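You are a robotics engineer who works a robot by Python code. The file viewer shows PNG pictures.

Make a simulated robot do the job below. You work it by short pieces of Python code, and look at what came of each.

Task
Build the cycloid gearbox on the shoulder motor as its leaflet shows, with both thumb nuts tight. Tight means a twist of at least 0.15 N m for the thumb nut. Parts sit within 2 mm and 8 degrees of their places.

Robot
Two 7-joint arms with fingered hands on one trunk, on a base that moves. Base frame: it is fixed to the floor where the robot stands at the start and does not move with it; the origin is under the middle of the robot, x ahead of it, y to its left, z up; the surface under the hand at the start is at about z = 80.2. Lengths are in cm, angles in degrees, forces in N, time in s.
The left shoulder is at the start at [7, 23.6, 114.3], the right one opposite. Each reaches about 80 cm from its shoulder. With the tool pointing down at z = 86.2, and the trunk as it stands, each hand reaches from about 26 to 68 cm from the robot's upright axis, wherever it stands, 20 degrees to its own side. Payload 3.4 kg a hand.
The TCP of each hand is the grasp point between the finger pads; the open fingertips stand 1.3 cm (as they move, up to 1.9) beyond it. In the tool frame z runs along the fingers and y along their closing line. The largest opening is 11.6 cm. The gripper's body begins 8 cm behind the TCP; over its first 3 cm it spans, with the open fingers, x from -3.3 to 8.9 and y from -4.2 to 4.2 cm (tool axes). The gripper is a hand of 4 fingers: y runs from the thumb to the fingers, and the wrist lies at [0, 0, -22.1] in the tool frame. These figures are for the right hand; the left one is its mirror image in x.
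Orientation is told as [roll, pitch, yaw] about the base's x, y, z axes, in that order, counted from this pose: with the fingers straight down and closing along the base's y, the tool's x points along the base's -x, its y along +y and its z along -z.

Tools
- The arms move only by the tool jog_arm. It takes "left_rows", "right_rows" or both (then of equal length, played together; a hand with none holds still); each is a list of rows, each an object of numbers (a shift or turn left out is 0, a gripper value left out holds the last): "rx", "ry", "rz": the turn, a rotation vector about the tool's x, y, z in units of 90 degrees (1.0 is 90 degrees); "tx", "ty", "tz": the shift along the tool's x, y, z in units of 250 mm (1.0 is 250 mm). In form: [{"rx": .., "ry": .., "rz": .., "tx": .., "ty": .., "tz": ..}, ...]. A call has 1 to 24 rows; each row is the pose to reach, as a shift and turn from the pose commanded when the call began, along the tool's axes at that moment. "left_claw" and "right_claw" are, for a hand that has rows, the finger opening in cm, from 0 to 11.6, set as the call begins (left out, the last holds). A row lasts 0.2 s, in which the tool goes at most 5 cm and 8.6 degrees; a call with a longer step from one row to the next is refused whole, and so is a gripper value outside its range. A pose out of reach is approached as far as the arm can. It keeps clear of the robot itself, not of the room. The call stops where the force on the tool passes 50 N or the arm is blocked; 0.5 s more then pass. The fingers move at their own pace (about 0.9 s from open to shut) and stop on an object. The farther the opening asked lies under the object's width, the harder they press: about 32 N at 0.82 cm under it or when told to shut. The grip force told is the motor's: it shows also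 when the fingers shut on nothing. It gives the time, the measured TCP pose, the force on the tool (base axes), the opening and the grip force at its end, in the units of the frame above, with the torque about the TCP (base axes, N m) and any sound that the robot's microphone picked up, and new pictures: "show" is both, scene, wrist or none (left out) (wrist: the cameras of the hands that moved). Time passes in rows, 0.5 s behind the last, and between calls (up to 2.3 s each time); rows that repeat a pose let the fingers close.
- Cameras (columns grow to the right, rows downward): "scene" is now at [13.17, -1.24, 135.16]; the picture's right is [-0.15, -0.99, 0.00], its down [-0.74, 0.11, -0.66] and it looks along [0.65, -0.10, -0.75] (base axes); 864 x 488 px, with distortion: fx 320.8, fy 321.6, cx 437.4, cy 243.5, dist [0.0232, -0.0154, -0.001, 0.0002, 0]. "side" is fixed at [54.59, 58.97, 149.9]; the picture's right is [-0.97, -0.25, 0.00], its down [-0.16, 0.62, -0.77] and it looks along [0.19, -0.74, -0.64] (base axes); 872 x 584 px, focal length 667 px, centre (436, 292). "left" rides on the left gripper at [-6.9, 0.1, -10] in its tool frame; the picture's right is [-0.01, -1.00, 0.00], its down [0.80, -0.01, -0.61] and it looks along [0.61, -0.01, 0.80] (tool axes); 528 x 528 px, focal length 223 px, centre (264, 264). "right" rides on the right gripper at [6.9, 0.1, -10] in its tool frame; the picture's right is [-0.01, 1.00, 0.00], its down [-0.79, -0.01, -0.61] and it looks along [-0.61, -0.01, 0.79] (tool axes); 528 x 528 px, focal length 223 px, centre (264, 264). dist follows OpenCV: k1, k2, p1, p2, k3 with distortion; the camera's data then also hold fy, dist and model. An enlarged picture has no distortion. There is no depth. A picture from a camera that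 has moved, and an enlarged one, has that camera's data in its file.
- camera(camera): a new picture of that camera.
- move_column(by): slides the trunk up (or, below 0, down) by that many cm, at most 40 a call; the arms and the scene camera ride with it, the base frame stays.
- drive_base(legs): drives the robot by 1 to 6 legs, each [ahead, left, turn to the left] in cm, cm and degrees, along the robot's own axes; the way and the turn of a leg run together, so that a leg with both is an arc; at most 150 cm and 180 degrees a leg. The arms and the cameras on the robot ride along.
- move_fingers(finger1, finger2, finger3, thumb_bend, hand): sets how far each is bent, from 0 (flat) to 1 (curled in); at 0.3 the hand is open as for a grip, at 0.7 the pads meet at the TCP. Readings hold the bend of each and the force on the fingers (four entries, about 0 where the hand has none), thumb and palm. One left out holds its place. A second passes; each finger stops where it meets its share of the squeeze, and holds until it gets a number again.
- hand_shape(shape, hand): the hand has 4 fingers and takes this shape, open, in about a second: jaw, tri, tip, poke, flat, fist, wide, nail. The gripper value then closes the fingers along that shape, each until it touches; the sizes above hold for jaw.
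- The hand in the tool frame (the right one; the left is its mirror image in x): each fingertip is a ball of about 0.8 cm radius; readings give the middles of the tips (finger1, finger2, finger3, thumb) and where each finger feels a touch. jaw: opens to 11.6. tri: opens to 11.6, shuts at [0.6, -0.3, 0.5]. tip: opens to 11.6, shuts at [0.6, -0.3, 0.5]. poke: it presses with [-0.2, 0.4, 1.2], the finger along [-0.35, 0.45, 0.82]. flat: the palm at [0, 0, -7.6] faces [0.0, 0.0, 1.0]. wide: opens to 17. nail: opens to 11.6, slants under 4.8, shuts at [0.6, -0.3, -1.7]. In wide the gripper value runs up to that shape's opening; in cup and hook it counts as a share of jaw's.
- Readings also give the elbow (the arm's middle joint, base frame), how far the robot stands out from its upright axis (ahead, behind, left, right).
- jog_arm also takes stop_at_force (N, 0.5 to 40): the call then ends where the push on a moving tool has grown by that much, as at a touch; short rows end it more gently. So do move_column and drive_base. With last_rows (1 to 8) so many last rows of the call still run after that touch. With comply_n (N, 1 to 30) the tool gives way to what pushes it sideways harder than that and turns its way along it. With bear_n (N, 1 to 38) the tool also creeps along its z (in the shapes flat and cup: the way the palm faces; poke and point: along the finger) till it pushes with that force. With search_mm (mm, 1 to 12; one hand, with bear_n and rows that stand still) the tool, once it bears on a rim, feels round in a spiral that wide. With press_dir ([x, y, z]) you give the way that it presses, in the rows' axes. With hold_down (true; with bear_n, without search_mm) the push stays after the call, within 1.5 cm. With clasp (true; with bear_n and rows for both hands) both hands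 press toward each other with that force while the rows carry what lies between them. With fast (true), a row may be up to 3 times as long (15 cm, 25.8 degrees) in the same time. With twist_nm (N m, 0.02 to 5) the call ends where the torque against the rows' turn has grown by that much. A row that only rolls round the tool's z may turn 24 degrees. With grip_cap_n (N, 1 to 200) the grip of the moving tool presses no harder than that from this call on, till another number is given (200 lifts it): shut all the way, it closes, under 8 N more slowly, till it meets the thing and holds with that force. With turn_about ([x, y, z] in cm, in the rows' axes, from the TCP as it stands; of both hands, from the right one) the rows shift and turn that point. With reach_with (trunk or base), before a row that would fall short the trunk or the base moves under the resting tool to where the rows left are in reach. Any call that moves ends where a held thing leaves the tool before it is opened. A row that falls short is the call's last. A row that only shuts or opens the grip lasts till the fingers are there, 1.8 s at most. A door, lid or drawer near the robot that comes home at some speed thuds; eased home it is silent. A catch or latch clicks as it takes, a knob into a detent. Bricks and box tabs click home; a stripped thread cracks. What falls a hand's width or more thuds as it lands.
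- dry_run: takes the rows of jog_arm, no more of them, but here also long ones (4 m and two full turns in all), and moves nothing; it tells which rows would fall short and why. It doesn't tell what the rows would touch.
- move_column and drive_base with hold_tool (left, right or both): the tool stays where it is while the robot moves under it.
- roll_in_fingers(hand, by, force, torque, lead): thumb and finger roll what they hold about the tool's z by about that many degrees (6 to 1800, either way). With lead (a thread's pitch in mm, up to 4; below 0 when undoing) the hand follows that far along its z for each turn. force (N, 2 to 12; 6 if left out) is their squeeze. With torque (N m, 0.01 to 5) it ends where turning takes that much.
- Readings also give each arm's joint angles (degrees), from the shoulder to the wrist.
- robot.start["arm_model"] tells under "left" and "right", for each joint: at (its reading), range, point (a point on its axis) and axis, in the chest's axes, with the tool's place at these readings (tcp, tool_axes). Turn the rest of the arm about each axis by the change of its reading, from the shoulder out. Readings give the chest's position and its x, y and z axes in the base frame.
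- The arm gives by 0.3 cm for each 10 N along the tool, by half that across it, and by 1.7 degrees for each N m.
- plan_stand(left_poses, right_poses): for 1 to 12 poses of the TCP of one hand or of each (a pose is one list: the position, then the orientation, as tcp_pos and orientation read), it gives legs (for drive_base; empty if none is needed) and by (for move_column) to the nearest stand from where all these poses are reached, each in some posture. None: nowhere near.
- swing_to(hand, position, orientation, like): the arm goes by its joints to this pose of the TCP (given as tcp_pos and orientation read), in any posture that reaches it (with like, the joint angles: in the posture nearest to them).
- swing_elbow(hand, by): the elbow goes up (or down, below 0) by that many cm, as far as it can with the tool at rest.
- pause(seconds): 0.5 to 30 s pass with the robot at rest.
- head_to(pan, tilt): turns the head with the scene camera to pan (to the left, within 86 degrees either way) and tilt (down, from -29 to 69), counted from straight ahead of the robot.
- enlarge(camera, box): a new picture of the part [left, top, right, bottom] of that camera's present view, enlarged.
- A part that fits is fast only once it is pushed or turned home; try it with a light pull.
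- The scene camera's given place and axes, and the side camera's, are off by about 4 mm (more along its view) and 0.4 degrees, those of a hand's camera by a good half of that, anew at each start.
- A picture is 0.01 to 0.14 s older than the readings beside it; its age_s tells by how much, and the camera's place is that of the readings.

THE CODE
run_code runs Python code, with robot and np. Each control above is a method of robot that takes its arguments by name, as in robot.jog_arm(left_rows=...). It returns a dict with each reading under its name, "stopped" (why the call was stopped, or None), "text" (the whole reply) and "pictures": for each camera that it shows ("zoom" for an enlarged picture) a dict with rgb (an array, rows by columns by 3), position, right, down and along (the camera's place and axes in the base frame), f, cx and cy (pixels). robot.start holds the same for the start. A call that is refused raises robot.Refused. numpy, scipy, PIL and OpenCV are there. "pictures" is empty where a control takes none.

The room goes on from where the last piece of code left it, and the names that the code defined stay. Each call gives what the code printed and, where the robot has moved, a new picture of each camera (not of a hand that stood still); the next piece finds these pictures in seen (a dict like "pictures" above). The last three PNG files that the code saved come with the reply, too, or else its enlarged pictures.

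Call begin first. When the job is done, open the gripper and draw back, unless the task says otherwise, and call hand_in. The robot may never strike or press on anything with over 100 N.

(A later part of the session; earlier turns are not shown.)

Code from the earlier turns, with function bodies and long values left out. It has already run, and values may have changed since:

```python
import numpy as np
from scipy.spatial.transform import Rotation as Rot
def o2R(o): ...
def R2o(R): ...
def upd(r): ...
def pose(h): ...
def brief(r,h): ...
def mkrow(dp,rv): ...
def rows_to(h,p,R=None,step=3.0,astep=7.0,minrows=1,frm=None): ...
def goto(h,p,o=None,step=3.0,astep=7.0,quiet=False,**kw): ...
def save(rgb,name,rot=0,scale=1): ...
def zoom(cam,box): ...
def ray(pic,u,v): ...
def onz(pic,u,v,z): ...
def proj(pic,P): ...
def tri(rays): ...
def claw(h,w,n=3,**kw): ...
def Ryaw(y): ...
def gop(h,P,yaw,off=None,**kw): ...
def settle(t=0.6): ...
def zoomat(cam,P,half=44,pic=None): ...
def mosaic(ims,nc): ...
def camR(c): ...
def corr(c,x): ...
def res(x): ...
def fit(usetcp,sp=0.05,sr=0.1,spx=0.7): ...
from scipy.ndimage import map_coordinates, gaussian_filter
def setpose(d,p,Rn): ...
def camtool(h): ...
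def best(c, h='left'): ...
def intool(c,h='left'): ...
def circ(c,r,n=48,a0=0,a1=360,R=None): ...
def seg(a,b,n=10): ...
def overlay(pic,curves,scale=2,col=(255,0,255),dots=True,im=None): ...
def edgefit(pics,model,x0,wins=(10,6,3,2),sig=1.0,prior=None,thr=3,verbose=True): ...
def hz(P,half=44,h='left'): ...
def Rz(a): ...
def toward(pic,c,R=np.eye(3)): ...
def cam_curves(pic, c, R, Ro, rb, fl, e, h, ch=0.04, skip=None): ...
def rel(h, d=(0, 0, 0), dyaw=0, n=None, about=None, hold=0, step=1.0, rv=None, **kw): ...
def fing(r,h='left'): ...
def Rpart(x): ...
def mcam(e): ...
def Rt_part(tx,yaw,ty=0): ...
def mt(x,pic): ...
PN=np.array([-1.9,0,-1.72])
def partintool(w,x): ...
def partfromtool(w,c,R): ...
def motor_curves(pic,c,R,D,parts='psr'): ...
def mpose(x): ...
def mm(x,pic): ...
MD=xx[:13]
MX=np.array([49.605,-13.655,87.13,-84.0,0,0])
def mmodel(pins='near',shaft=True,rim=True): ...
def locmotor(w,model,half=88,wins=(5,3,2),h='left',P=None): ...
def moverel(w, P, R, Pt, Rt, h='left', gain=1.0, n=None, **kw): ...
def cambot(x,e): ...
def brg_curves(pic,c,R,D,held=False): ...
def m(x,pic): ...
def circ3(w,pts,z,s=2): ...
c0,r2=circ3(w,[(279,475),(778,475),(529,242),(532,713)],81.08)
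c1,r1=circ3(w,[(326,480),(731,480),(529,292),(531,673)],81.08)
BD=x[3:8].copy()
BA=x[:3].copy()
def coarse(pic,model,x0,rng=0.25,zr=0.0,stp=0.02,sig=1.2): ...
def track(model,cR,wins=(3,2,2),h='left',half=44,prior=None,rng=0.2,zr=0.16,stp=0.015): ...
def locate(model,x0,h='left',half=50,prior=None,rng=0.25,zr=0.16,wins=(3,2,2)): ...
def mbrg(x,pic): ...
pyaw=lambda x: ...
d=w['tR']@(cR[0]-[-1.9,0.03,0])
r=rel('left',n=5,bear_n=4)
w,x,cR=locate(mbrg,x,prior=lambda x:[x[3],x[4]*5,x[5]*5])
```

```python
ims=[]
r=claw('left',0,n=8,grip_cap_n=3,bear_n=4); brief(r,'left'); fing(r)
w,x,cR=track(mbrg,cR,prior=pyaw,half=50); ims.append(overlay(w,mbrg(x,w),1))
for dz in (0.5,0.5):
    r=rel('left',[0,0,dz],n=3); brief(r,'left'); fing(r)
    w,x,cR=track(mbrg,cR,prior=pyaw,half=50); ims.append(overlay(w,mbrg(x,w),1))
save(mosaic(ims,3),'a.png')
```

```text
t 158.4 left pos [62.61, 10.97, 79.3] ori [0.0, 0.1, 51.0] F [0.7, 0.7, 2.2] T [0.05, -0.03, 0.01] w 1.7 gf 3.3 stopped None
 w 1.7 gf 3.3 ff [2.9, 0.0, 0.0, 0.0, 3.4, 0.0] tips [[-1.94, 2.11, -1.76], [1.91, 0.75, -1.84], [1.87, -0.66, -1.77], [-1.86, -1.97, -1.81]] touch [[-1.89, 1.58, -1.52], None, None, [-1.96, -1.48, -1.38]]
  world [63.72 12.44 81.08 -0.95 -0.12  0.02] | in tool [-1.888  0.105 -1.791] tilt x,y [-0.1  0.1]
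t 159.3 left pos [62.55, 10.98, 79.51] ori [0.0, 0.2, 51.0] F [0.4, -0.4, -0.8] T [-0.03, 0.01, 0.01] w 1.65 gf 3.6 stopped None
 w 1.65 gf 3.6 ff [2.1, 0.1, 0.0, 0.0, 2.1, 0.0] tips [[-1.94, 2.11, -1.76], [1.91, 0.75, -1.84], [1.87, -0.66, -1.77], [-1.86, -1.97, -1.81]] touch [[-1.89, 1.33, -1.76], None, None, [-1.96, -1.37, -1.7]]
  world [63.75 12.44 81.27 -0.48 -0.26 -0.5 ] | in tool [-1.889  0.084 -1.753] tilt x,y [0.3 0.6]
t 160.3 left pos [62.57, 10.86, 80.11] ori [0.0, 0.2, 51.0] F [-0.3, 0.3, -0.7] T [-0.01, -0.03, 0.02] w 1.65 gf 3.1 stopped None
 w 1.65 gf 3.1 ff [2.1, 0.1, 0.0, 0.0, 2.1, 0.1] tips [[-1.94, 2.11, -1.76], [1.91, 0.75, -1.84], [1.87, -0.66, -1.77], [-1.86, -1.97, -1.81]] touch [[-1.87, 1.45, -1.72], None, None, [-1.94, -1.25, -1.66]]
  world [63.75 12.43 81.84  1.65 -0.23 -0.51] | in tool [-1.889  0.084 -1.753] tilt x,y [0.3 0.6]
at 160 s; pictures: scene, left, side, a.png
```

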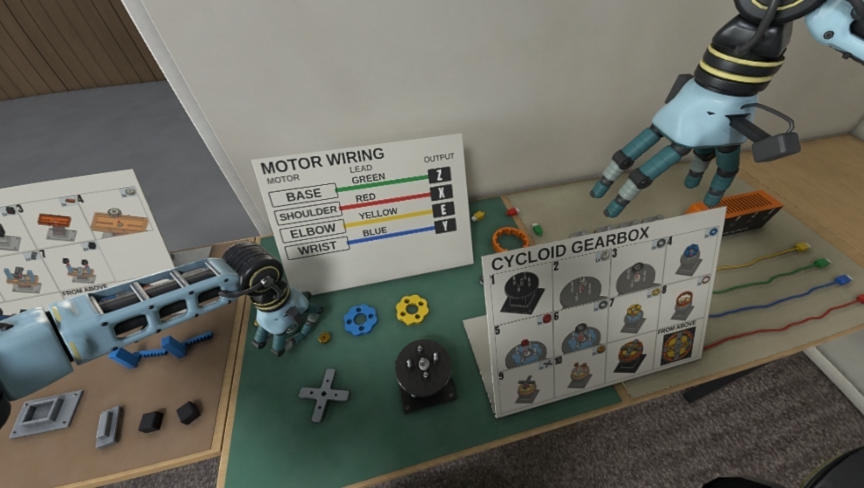

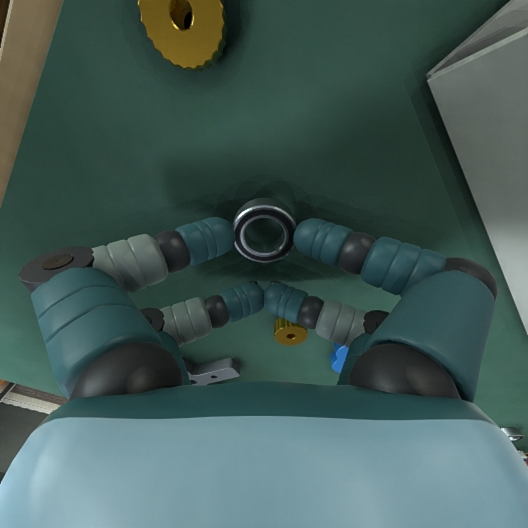

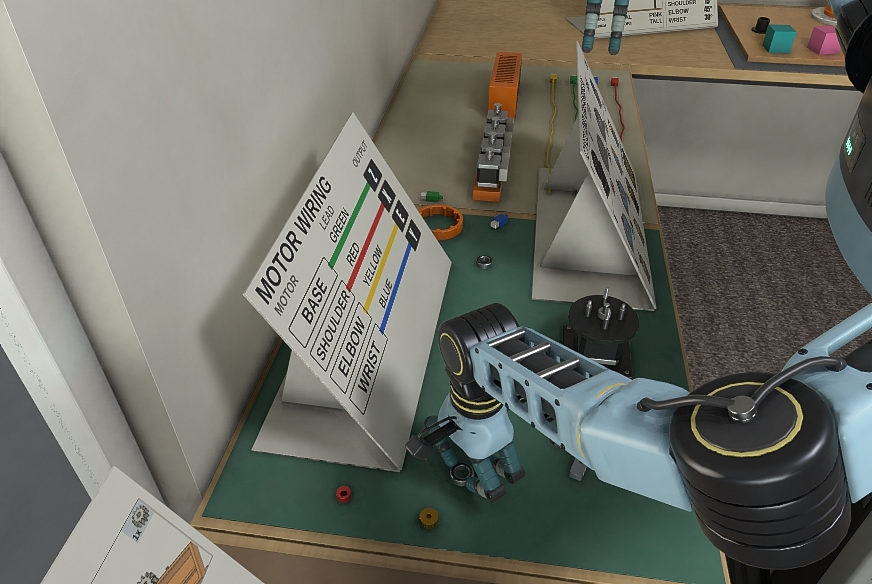

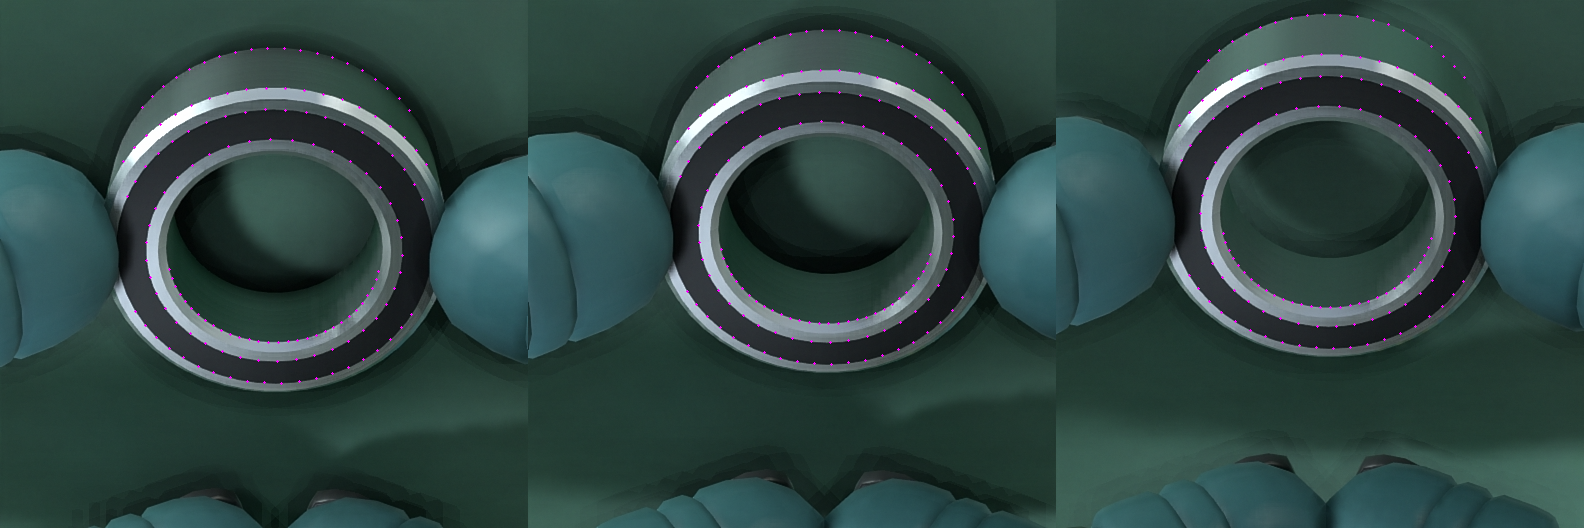

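```python
def hold(h='left',n=3): return upd(robot.jog_arm(**{h+'_rows':[{'tx':0}]*n}))
def bot(x,h=0.88): return x[:3]-Rpart(x)[:,2]*h
def level(x): return Rot.from_rotvec([x[4],x[5],0],degrees=True).as_matrix()
r=rel('left',[0,0,3],step=0.8); r=rel('left',[-2,0,10],step=1.5); r=settle(0.5)
T=MX[:3]+Rz(-84)@[0.2,0,0]
r=gop('left',[T[0],T[1],93.5],51,off=cR[0],step=2); r=settle(0.6); fing(r)
w,x,cR=track(mbrg,cR,prior=pyaw,half=50)
p,mx=locmotor(w,mmodel(),wins=(7,4,2)); T=mx[:3]+Rz(mx[3])@[0.2,0,0]; print('bottom - target',(bot(x)-T).round(3))
a=overlay(p,mmodel()(mx,p),1)
r=moverel(w,bot(x),level(x),T+[0,0,2.8],np.eye(3)); brief(r,'left'); r=settle(0.5)
w,x,cR=track(mbrg,cR,prior=pyaw,half=50)
p,mx=locmotor(w,mmodel(shaft=False),wins=(7,4,2)); T=mx[:3]+Rz(mx[3])@[0.2,0,0]; print('bottom - target',(bot(x)-T).round(3))
save(np.hstack([a,overlay(p,mmodel(shaft=False)(mx,p),1),overlay(w,mbrg(x,w)+motor_curves(w,*mpose(mx),MD,'s')+[circ(T+[0,0,0.84],0.85)],1)]),'a.png')
```

```text
t 167.5 left pos [48.79, -15.28, 91.71] ori [-0.4, 0.0, 51.0] F [-0.7, -0.7, -0.6] T [0.03, 0.01, -0.02] w 1.64 gf 2.8 stopped None
 w 1.64 gf 3.1 ff [2.0, 0.0, 0.0, 0.0, 2.0, 0.0] tips [[-1.94, 2.11, -1.76], [1.91, 0.75, -1.84], [1.87, -0.66, -1.77], [-1.86, -1.97, -1.81]] touch [[-1.89, 1.38, -1.68], None, None, [-1.84, -1.3, -1.66]]
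  world [ 49.86 -13.79  93.44  -0.81  -0.47  -1.04] | in tool [-1.893  0.077 -1.735] tilt x,y [0.4 0.6]
  motor [ 49.628 -13.607  87.159 -84.031  -0.009   0.101]
bottom - target [0.223 0.007 5.405]
t 169.8 left pos [48.48, -15.31, 89.27] ori [0.9, 0.2, 51.0] F [-0.1, 0.4, 0.3] T [0.0, 0.04, 0.04] w 1.64 gf 2.8 stopped None
  world [ 49.6  -13.84  91.02   1.47   0.37   0.16] | in tool [-1.89   0.076 -1.728] tilt x,y [0.3 0.6]
  motor [ 49.575 -13.522  87.284 -84.13    0.016   0.055]
bottom - target [-0.002 -0.114  2.857]
at 170 s; pictures: scene, left, side, a.png
```

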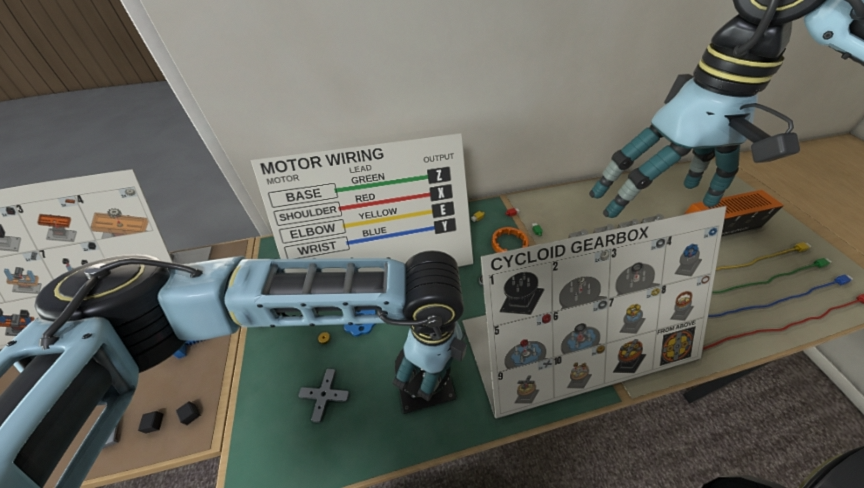

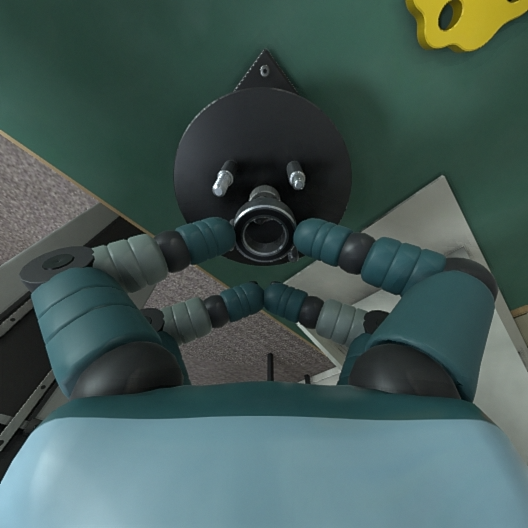

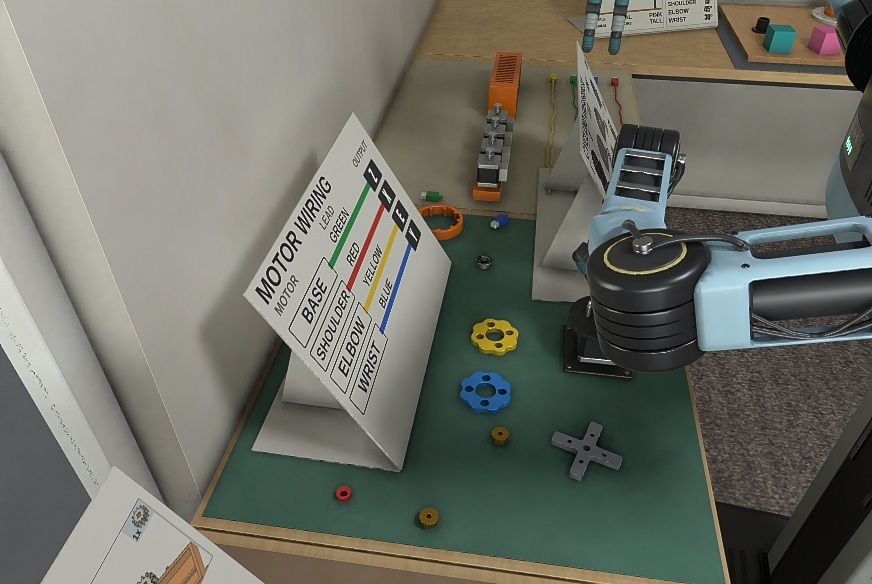

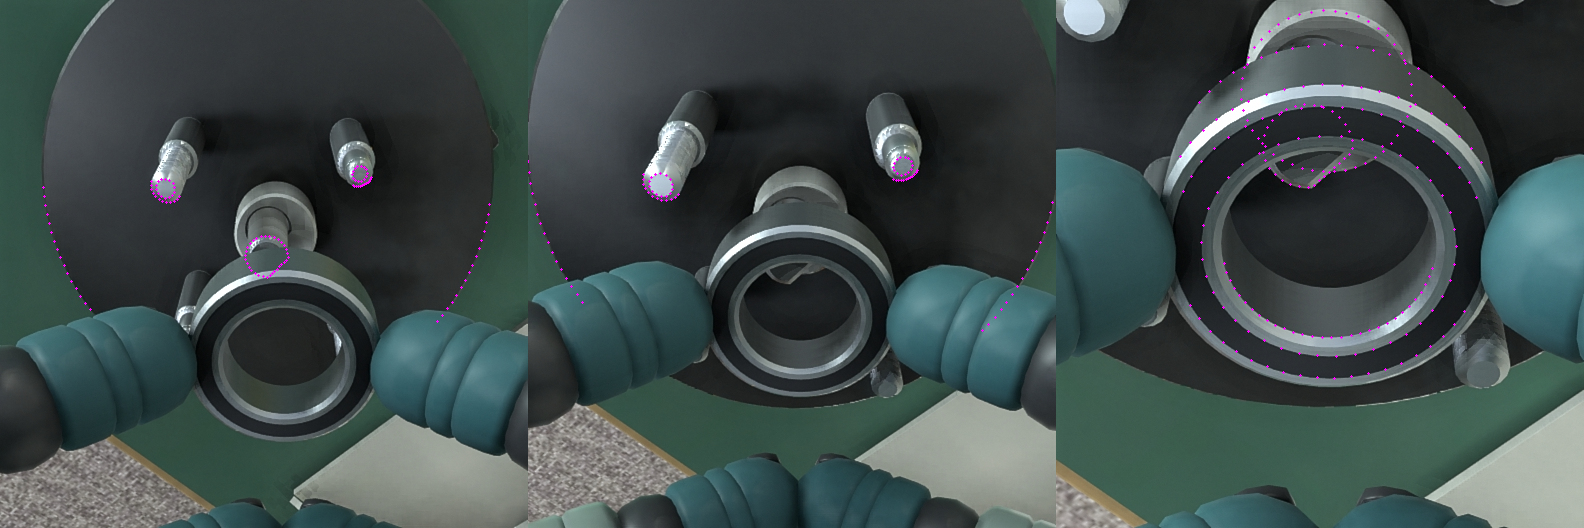

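```python
r=moverel(w,bot(x),level(x),T+[0,0,1.25],np.eye(3),gain=0,n=6,stop_at_force=2.5); brief(r,'left'); r=settle(0.5)
w,x,cR=track(mbrg,cR,prior=pyaw,half=50)
mo=mmodel(shaft=True,rim=False)
p,mx=locmotor(w,mo,wins=(7,4,2),half=70); T=mx[:3]+Rz(mx[3])@[0.2,0,0]; print('bottom - target',(bot(x)-T).round(3))
save(np.hstack([overlay(p,mo(mx,p),1),overlay(w,mbrg(x,w)+motor_curves(w,*mpose(mx),MD,'s')+[circ(T+[0,0,0.84],0.85)],1)]),'a.png',scale=1.4)
```

```text
t 172.0 left pos [48.48, -15.29, 87.58] ori [0.9, 0.2, 51.0] F [0.6, 0.0, -0.5] T [0.01, 0.02, 0.02] w 1.64 gf 2.6 stopped None
  world [ 49.6  -13.81  89.33  -0.28   0.43   0.07] | in tool [-1.894  0.075 -1.733] tilt x,y [0.4 0.5]
  motor [ 49.503 -13.563  87.064 -83.822   0.776   0.028]
bottom - target [ 0.079 -0.046  1.386]
at 172 s; pictures: scene, left, side, a.png
```

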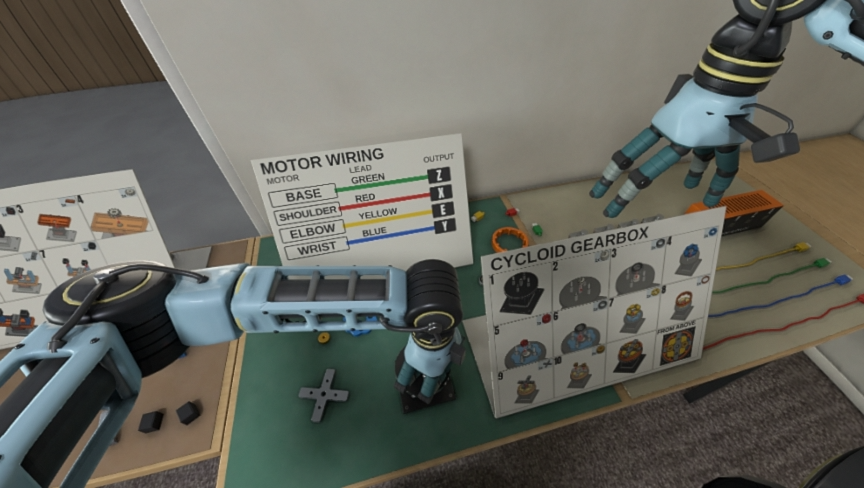

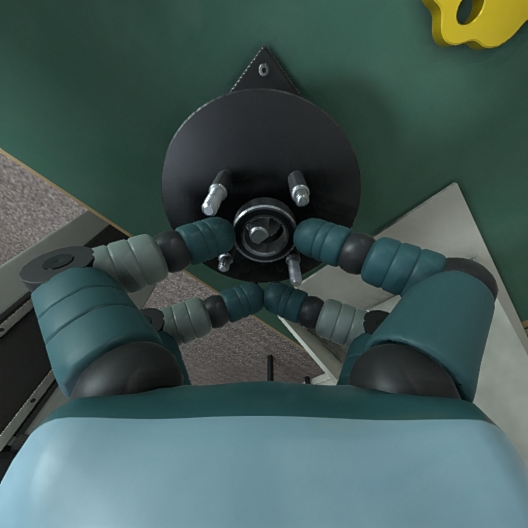

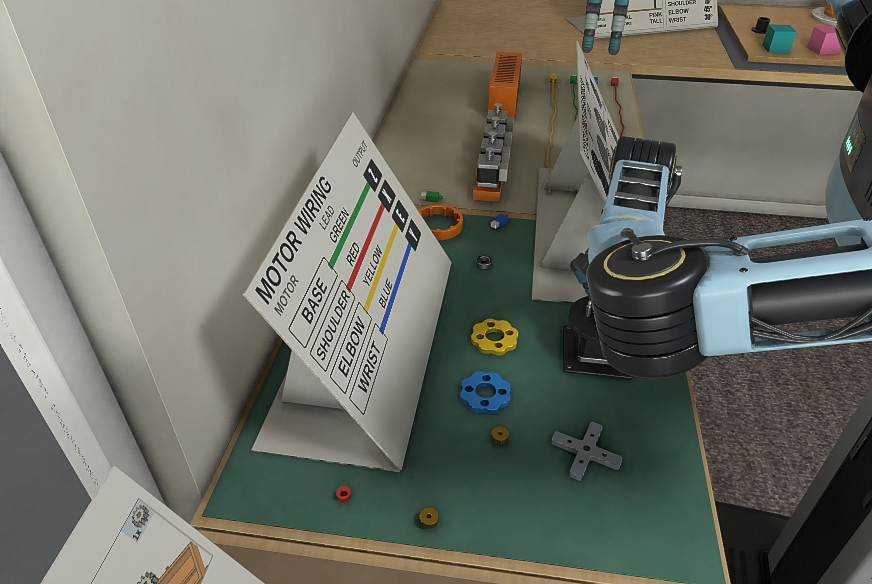

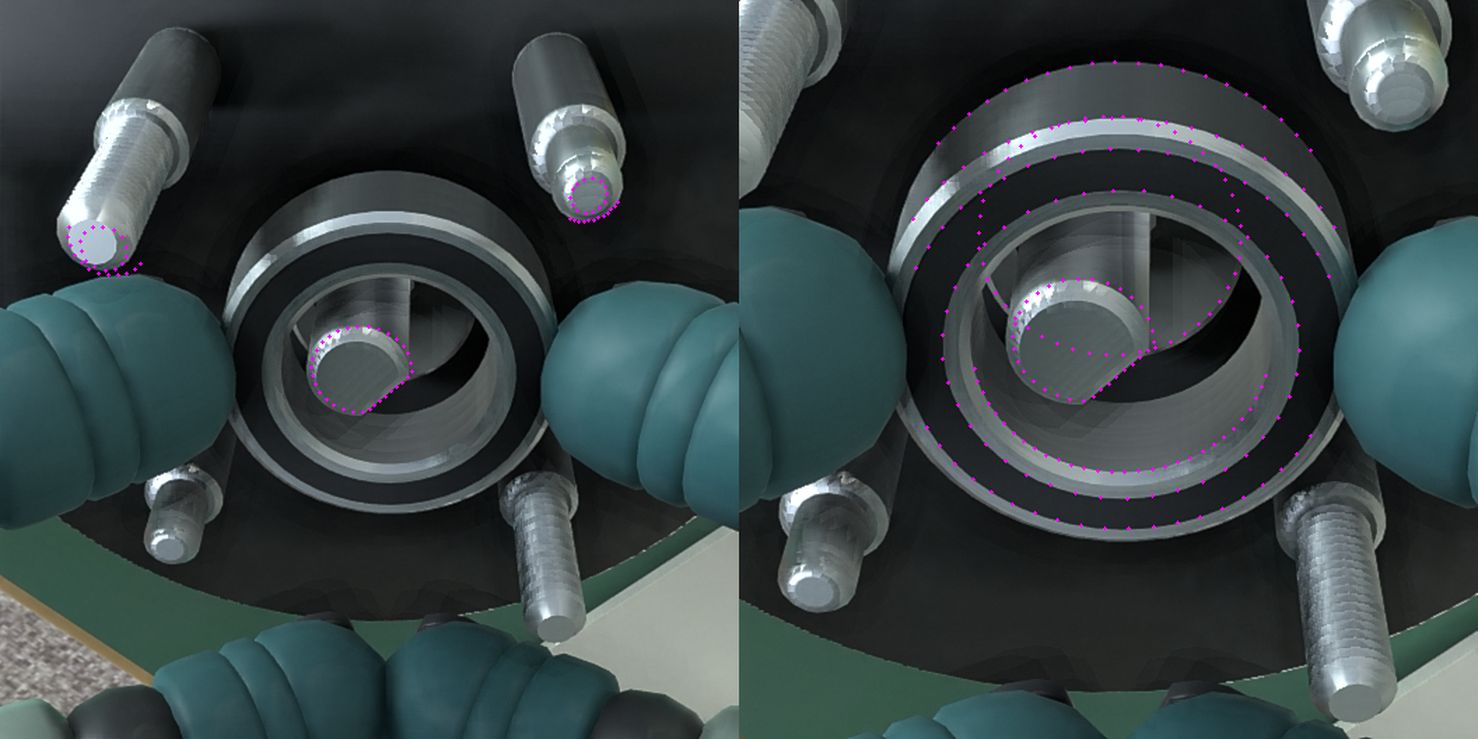

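```python
def locmotor(w,model,half=80,wins=(2,2),h='left',P=None,rng=0.2,zr=0.24,extra=None):
    p=hz(MX[:3]+[0,0,2] if P is None else P,half,h)
    p=setpose(p,w['position'],camR(w))
    m4=lambda x,pic: model(np.r_[x[:4],0,0],pic)
    x=coarse(p,m4,MX[:4],rng,zr,0.02)
    x=edgefit(p,m4,x,wins=wins,prior=lambda x:[(x[3]-MX[3])/0.5],verbose=False)
    print('  motor',x.round(3))
    return p,np.r_[x,0,0]
mo=mmodel('all',shaft=True,rim=False)
p,mx=locmotor(w,mo,half=70); T=mx[:3]+Rz(mx[3])@[0.2,0,0]; print('bottom - target',(bot(x)-T).round(3))
save(np.hstack([overlay(p,mo(mx,p),1),overlay(w,mbrg(x,w)+motor_curves(w,*mpose(mx),MD,'s')+[circ(T+[0,0,0.84],0.85)],1)]),'a.png',scale=1.4)
```

```text
motor [ 49.536 -13.512  87.233 -84.069]
bottom - target [ 0.047 -0.097  1.217]
at 172 s; pictures: a.png
```

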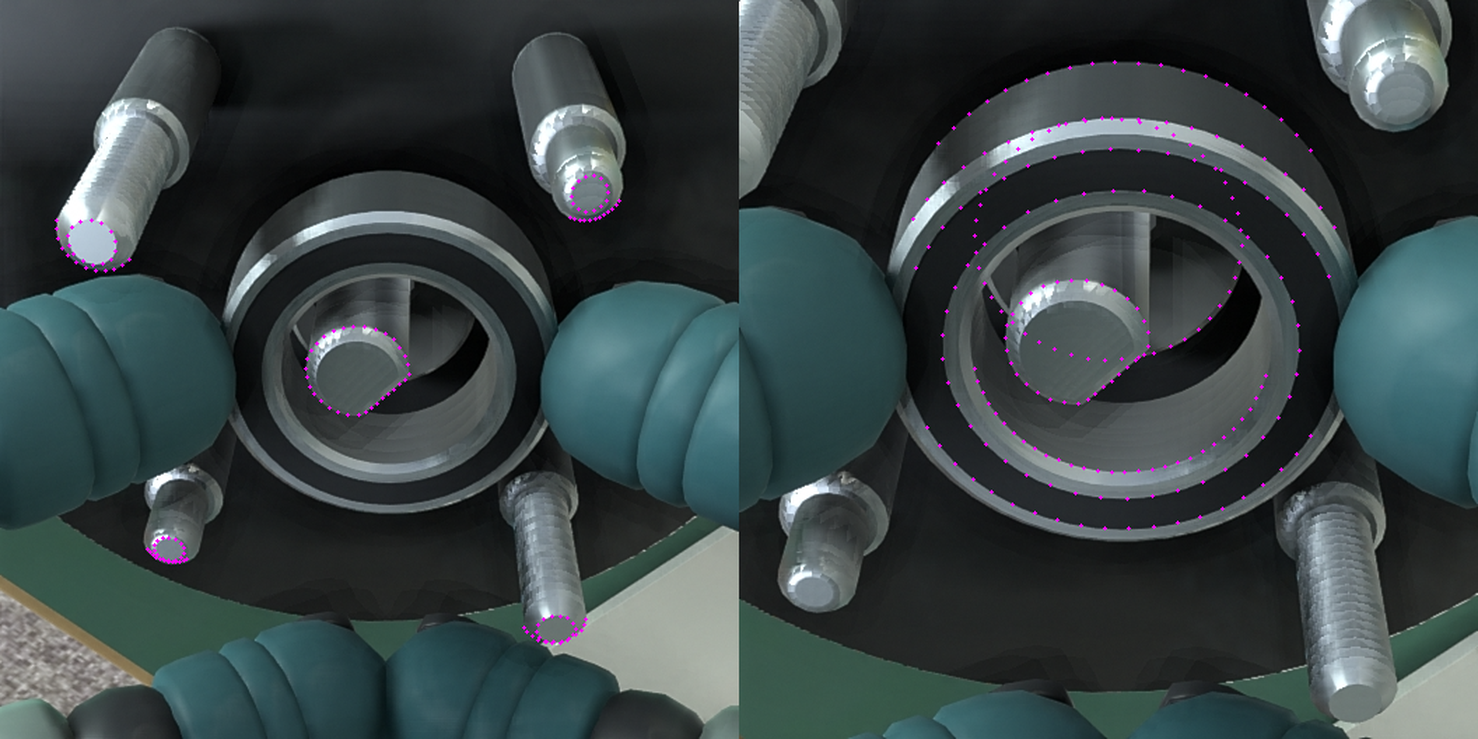

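```python
def servo(model,mo,Tf,botf,zt,it=3,tol=0.035,half=50,mhalf=70,prior=None,Rf=None,gain=0.0,h='left',P=None):
    global w,x,cR,p,mx,T
    for k in range(it+1):
        w,x,cR=track(model,cR,prior=prior,half=half,h=h)
        p,mx=locmotor(w,mo,half=mhalf,h=h,P=P); T=Tf(mx); e=botf(x)-T; print(' bottom - target',e.round(3))
        if (np.hypot(*e[:2])<tol and abs(e[2]-zt)<0.15) or k==it: break
        Ra,Rb=(level(x),np.eye(3)) if Rf is None else Rf(x,mx)
        r=moverel(w,botf(x),Ra,T+[0,0,zt],Rb,h=h,gain=gain,stop_at_force=3); brief(r,h)
        if r['stopped']: break
        settle(0.5)
    return e
Tw=lambda mx: mx[:3]+Rz(mx[3])@[0.2,0,0]
e=servo(mbrg,mo,Tw,bot,1.1,prior=pyaw)
save(np.hstack([overlay(p,mo(mx,p),1),overlay(w,mbrg(x,w)+motor_curves(w,*mpose(mx),MD,'s')+[circ(T+[0,0,0.84],0.85)],1)]),'a.png',scale=1.2)
```

```text
world [ 49.6  -13.81  89.33  -1.65   0.38   0.07] | in tool [-1.893  0.075 -1.732] tilt x,y [0.4 0.6]
  motor [ 49.537 -13.512  87.234 -84.069]
 bottom - target [ 0.046 -0.098  1.215]
t 173.3 left pos [48.48, -15.17, 87.41] ori [0.9, 0.2, 51.0] F [-0.4, -0.5, 0.9] T [0.0, 0.0, -0.01] w 1.64 gf 2.9 stopped None
  world [ 49.64 -13.71  89.07   0.89   0.39   0.  ] | in tool [-1.896  0.075 -1.737] tilt x,y [0.5 0.6]
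  motor [ 49.651 -13.576  87.135 -84.043]
 bottom - target [-0.033  0.067  1.054]
t 174.6 left pos [48.27, -15.22, 87.43] ori [0.9, 0.2, 51.0] F [-0.4, 0.2, -0.1] T [0.03, 0.01, 0.01] w 1.64 gf 2.5 stopped None
  world [ 49.56 -13.76  89.15  -1.67   0.41   0.07] | in tool [-1.894  0.076 -1.733] tilt x,y [0.4 0.6]
  motor [ 49.573 -13.538  87.169 -84.144]
 bottom - target [-0.036 -0.015  1.096]
t 175.8 left pos [48.54, -15.25, 87.38] ori [0.9, 0.2, 51.0] F [0.5, -0.6, -0.1] T [0.01, 0.01, -0.01] w 1.64 gf 2.6 stopped None
  world [ 49.7  -13.79  89.15   1.56   0.36   0.09] | in tool [-1.895  0.075 -1.735] tilt x,y [0.4 0.6]
  motor [ 49.6   -13.575  87.223 -84.074]
 bottom - target [ 0.076 -0.009  1.051]
at 176 s; pictures: scene, side, a.png
```

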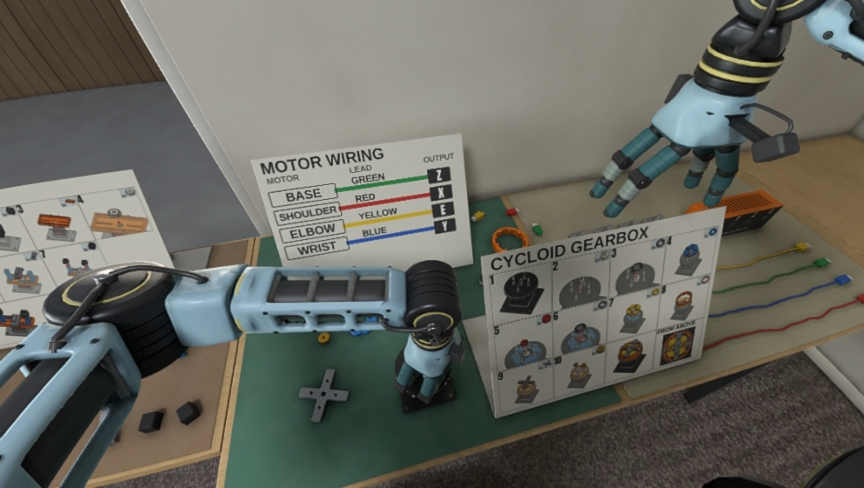

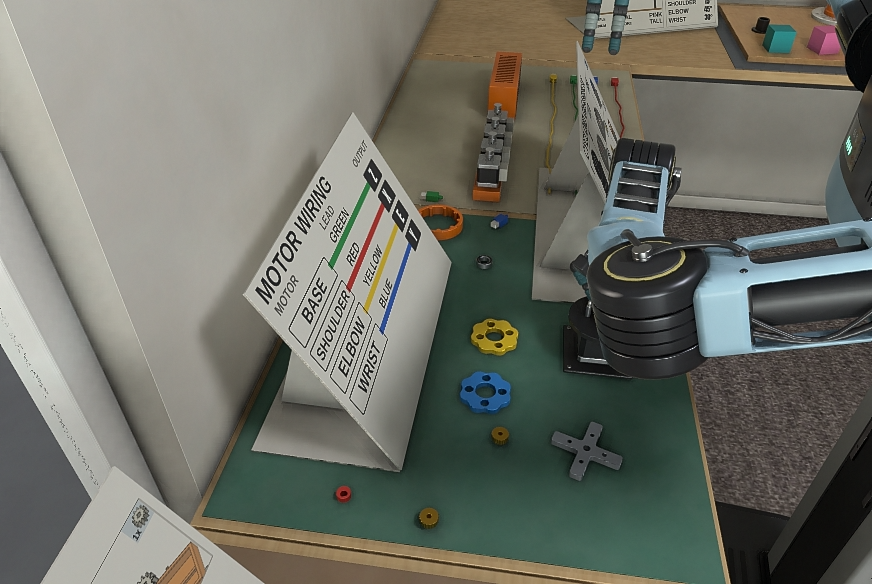

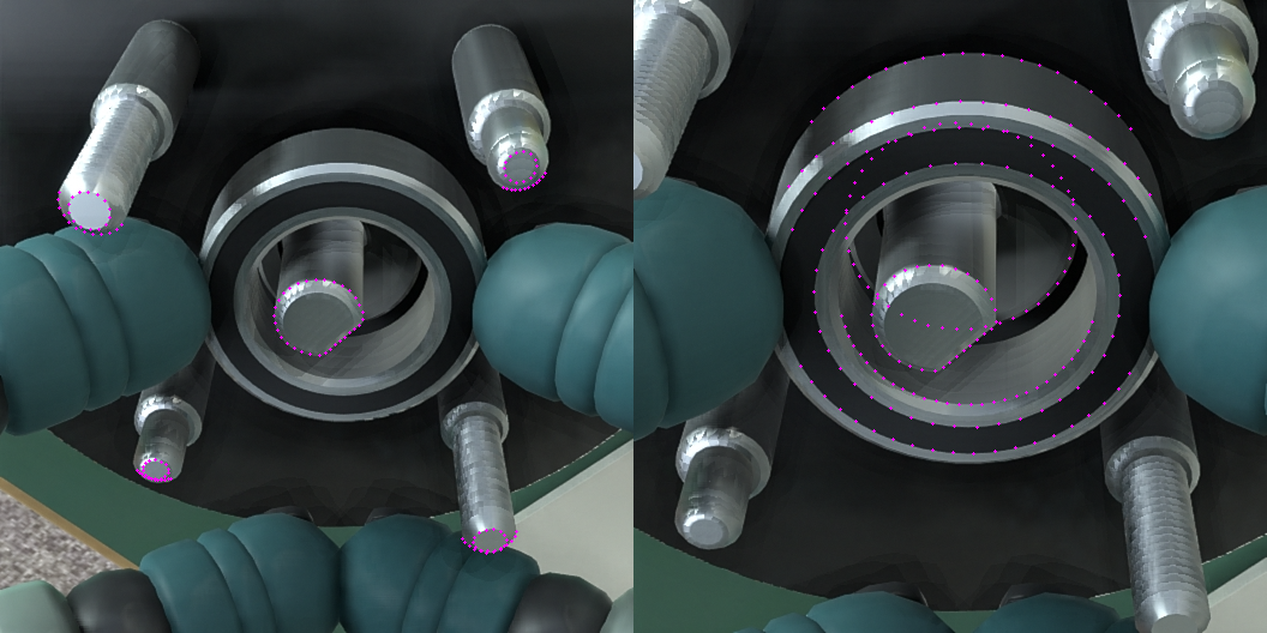

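```python
r=rel('left',[-0.04,0.0,-0.65],n=8,stop_at_force=2.0); brief(r,'left'); fing(r)
e=servo(mbrg,mo,Tw,bot,0,it=0,prior=pyaw)
save(np.hstack([overlay(p,mo(mx,p),1),overlay(w,mbrg(x,w)+motor_curves(w,*mpose(mx),MD,'s')+[circ(T+[0,0,0.84],0.85)],1)]),'a.png',scale=1.2)
```

```text
t 178.0 left pos [48.58, -15.35, 86.91] ori [0.9, 0.2, 51.0] F [0.1, -1.0, -1.0] T [-0.03, -0.04, 0.0] w 1.64 gf 3.4 stopped None
 w 1.64 gf 3.4 ff [2.5, 0.0, 0.1, 0.0, 1.7, 0.1] tips [[-1.94, 2.11, -1.76], [1.91, 0.75, -1.84], [1.87, -0.66, -1.77], [-1.86, -1.97, -1.81]] touch [[-1.85, 1.35, -1.7], None, None, [-1.78, -1.33, -1.72]]
  world [ 49.78 -13.9   88.65  -1.28  -0.52   1.68] | in tool [-1.893  0.082 -1.742] tilt x,y [-1.3 -0.1]
  motor [ 49.69  -13.653  87.143 -84.078]
 bottom - target [ 0.042 -0.056  0.623]
at 178 s; pictures: scene, left, side, a.png
```

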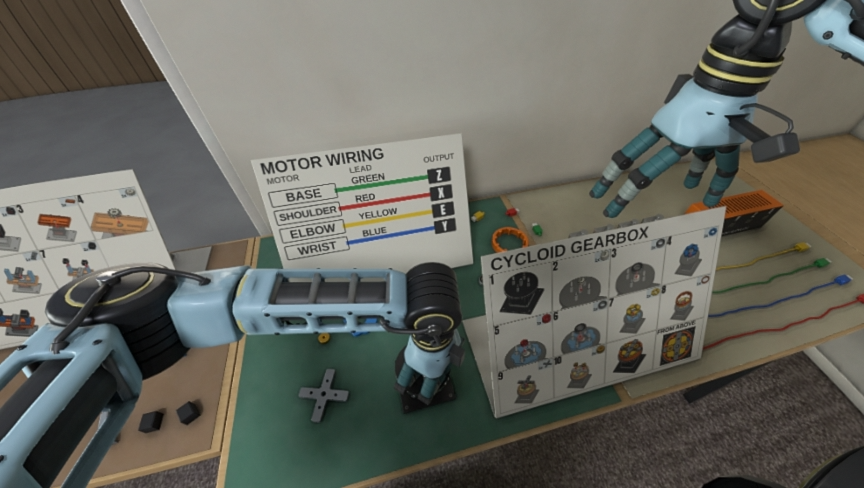

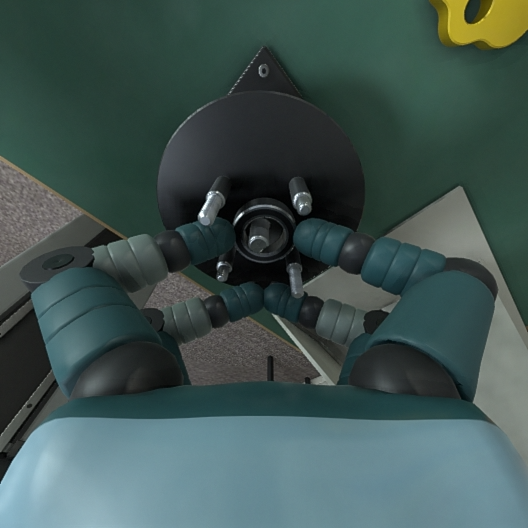

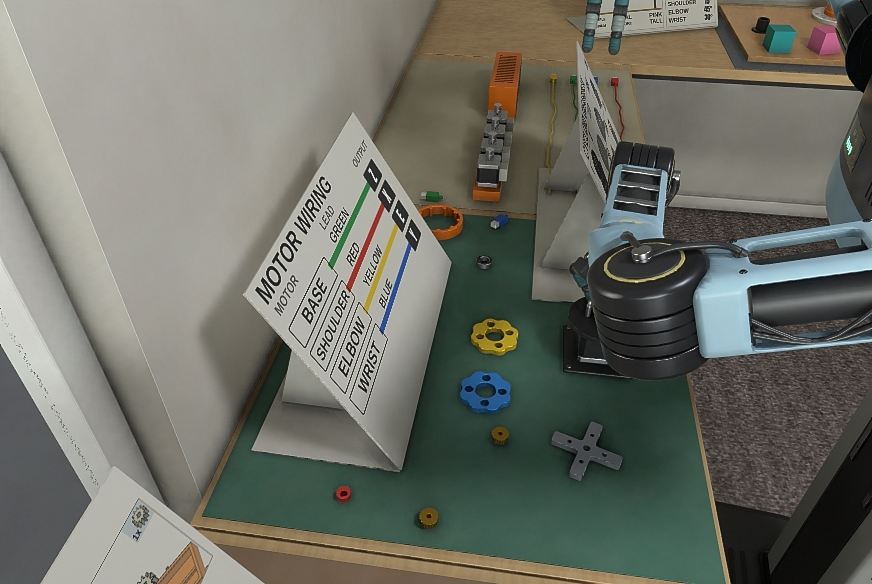

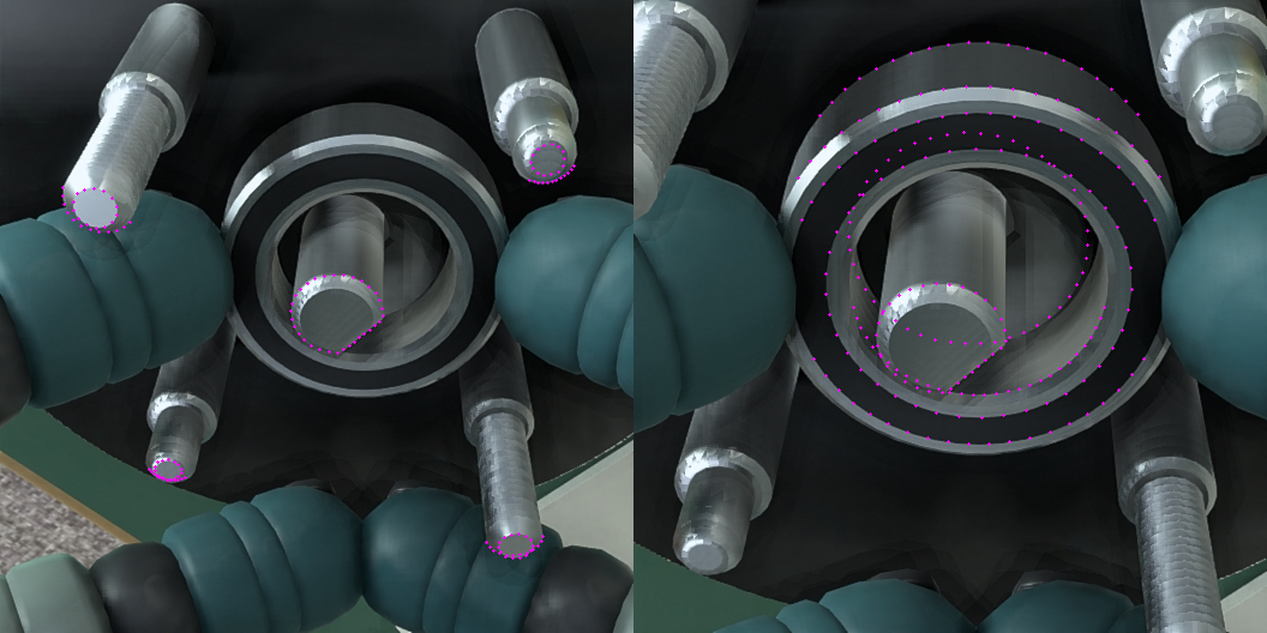

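```python
r=rel('left',[-0.02,0.04,-0.7],n=8,stop_at_force=2.5); brief(r,'left'); fing(r)
e=servo(mbrg,mo,Tw,bot,0,it=0,prior=pyaw)
a=overlay(w,mbrg(x,w),1)
if e[2]<0.4:
    r=claw('left',3.7,n=4); 
    r=rel('left',[0,0,4],step=1.0,stop_at_force=6); brief(r,'left'); r=settle()
    w,x,cR=locate(mbrg,np.r_[Tw(MX)+[0,0,0.88],0,0,0],prior=pyaw,zr=0.24)
    p,mx=locmotor(w,mmodel('near',rim=True)); print('bottom - target',(bot(x)-Tw(mx)).round(3))
save(np.hstack([a,overlay(w,mbrg(x,w),1)]),'a.png',scale=1.2)
```

```text
t 180.3 left pos [48.62, -15.28, 86.41] ori [0.9, 0.2, 51.0] F [-0.2, -0.1, 0.6] T [0.01, 0.0, 0.02] w 1.64 gf 2.5 stopped stopped in row 8 (left hand): the force on the tool changed by as much as was asked; the commanded pose now lies on the row's line, as far along as the tool got
 w 1.64 gf 2.5 ff [2.1, 0.0, 0.1, 0.0, 2.2, 0.1] tips [[-1.94, 2.11, -1.76], [1.91, 0.75, -1.84], [1.87, -0.66, -1.77], [-1.86, -1.97, -1.81]] touch [[-1.87, 1.3, -1.67], None, None, [-1.8, -1.22, -1.7]]
  world [ 49.68 -13.84  88.08   2.16  -0.11   0.12] | in tool [-1.887  0.082 -1.746] tilt x,y [0.  0.9]
  motor [ 49.621 -13.622  87.206 -84.016]
 bottom - target [ 0.036 -0.016 -0.006]
t 184.6 left pos [48.54, -15.14, 90.24] ori [0.8, 0.1, 50.9] F [0.3, 0.0, 0.0] T [0.01, 0.0, -0.01] w 3.64 gf 0.1 stopped None
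  world [ 49.72 -13.84  88.06   0.98  -0.1    0.09] | in tool [-1.756 -0.056  2.188]
  motor [ 49.652 -13.636  87.192 -84.159]
bottom - target [ 0.046 -0.011 -0.017]
at 185 s; pictures: scene, left, side, a.png
```

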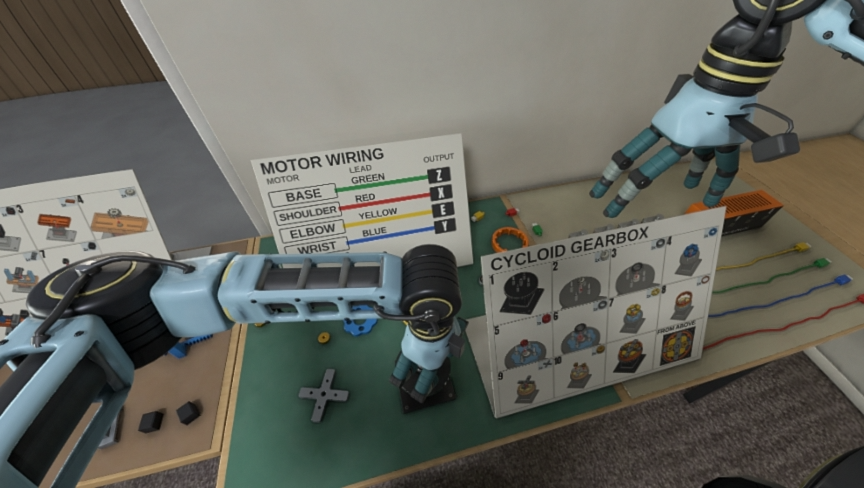

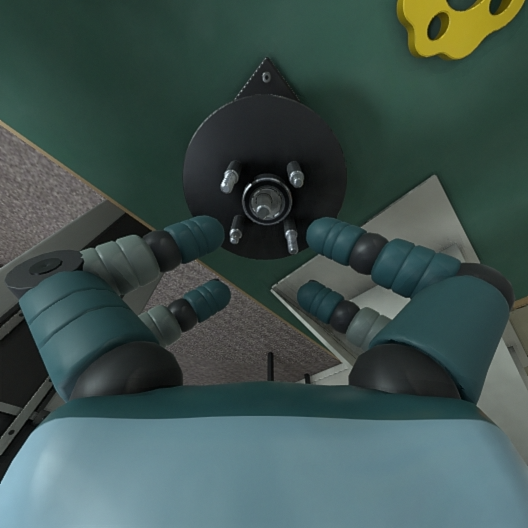

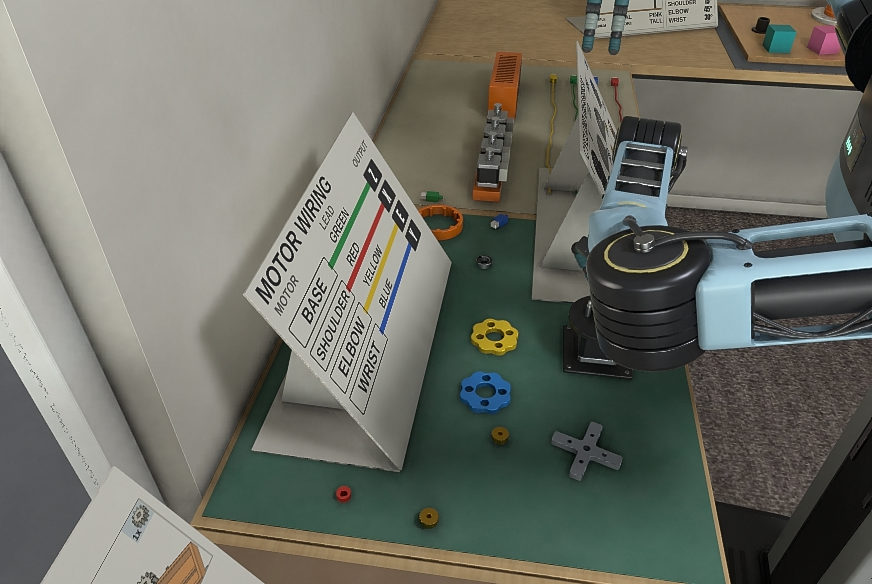

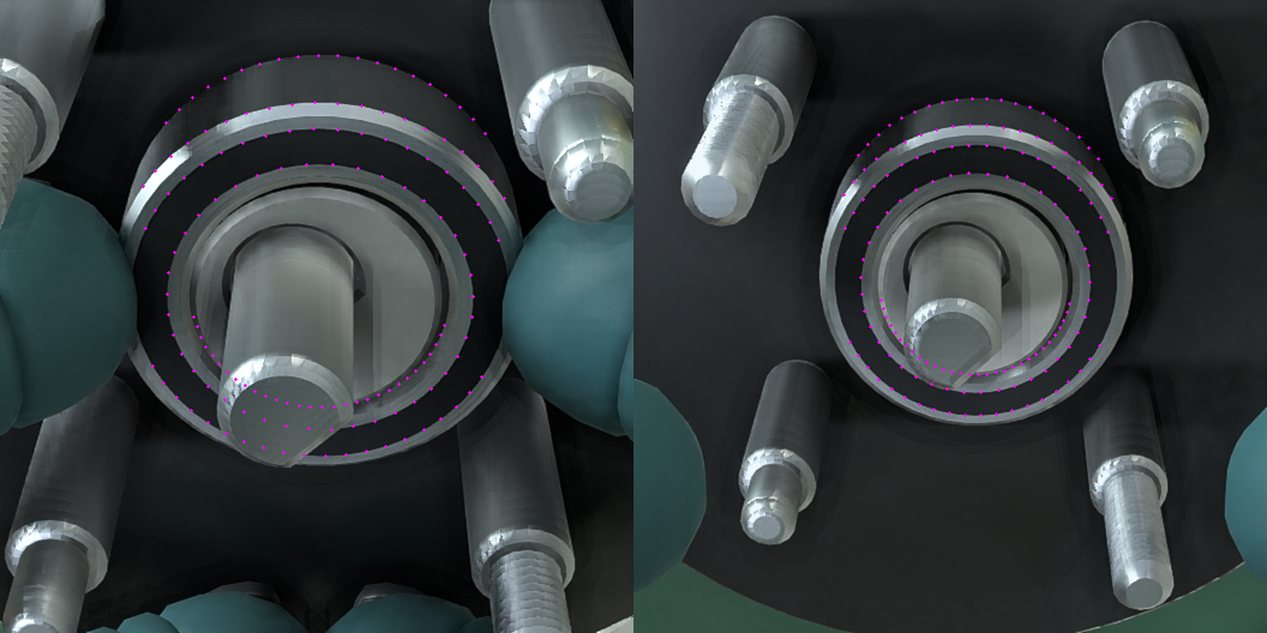

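```python
r=rel('left',[0,0,3],step=1.5)
r=upd(robot.hand_shape(shape='tip',hand='left')); r=claw('left',9,n=4); r=settle()
r=gop('left',[62.5,-13.1,93],0,astep=8); r=settle()
r=gop('left',[63.5,-13.1,87],0); r=settle()
wy=hz([64.5,-13.1,81],64); save(wy['rgb'],'b.png',scale=2)
r=gop('left',[62.7,-1.9,87],0); r=settle()
wb=hz([63.7,-1.9,81],64); save(wb['rgb'],'a.png',scale=2)
```

```text
t 191.7 left pos [60.61, -12.95, 93.5] ori [0.1, 0.1, 0.3] F [-0.6, -0.1, -0.8] T [-0.01, -0.04, 0.0] w 9.05 gf 0.1 stopped None
t 193.4 left pos [61.49, -13.03, 87.33] ori [-0.2, 0.2, 0.0] F [0.2, 0.3, -1.2] T [-0.02, -0.01, -0.01] w 9.05 gf 0.0 stopped None
t 195.4 left pos [60.98, -2.23, 87.74] ori [0.1, 0.3, 0.0] F [0.1, 0.4, 1.0] T [-0.01, 0.0, 0.0] w 9.05 gf 0.0 stopped None
at 196 s; pictures: scene, left, side, b.png, a.png
```

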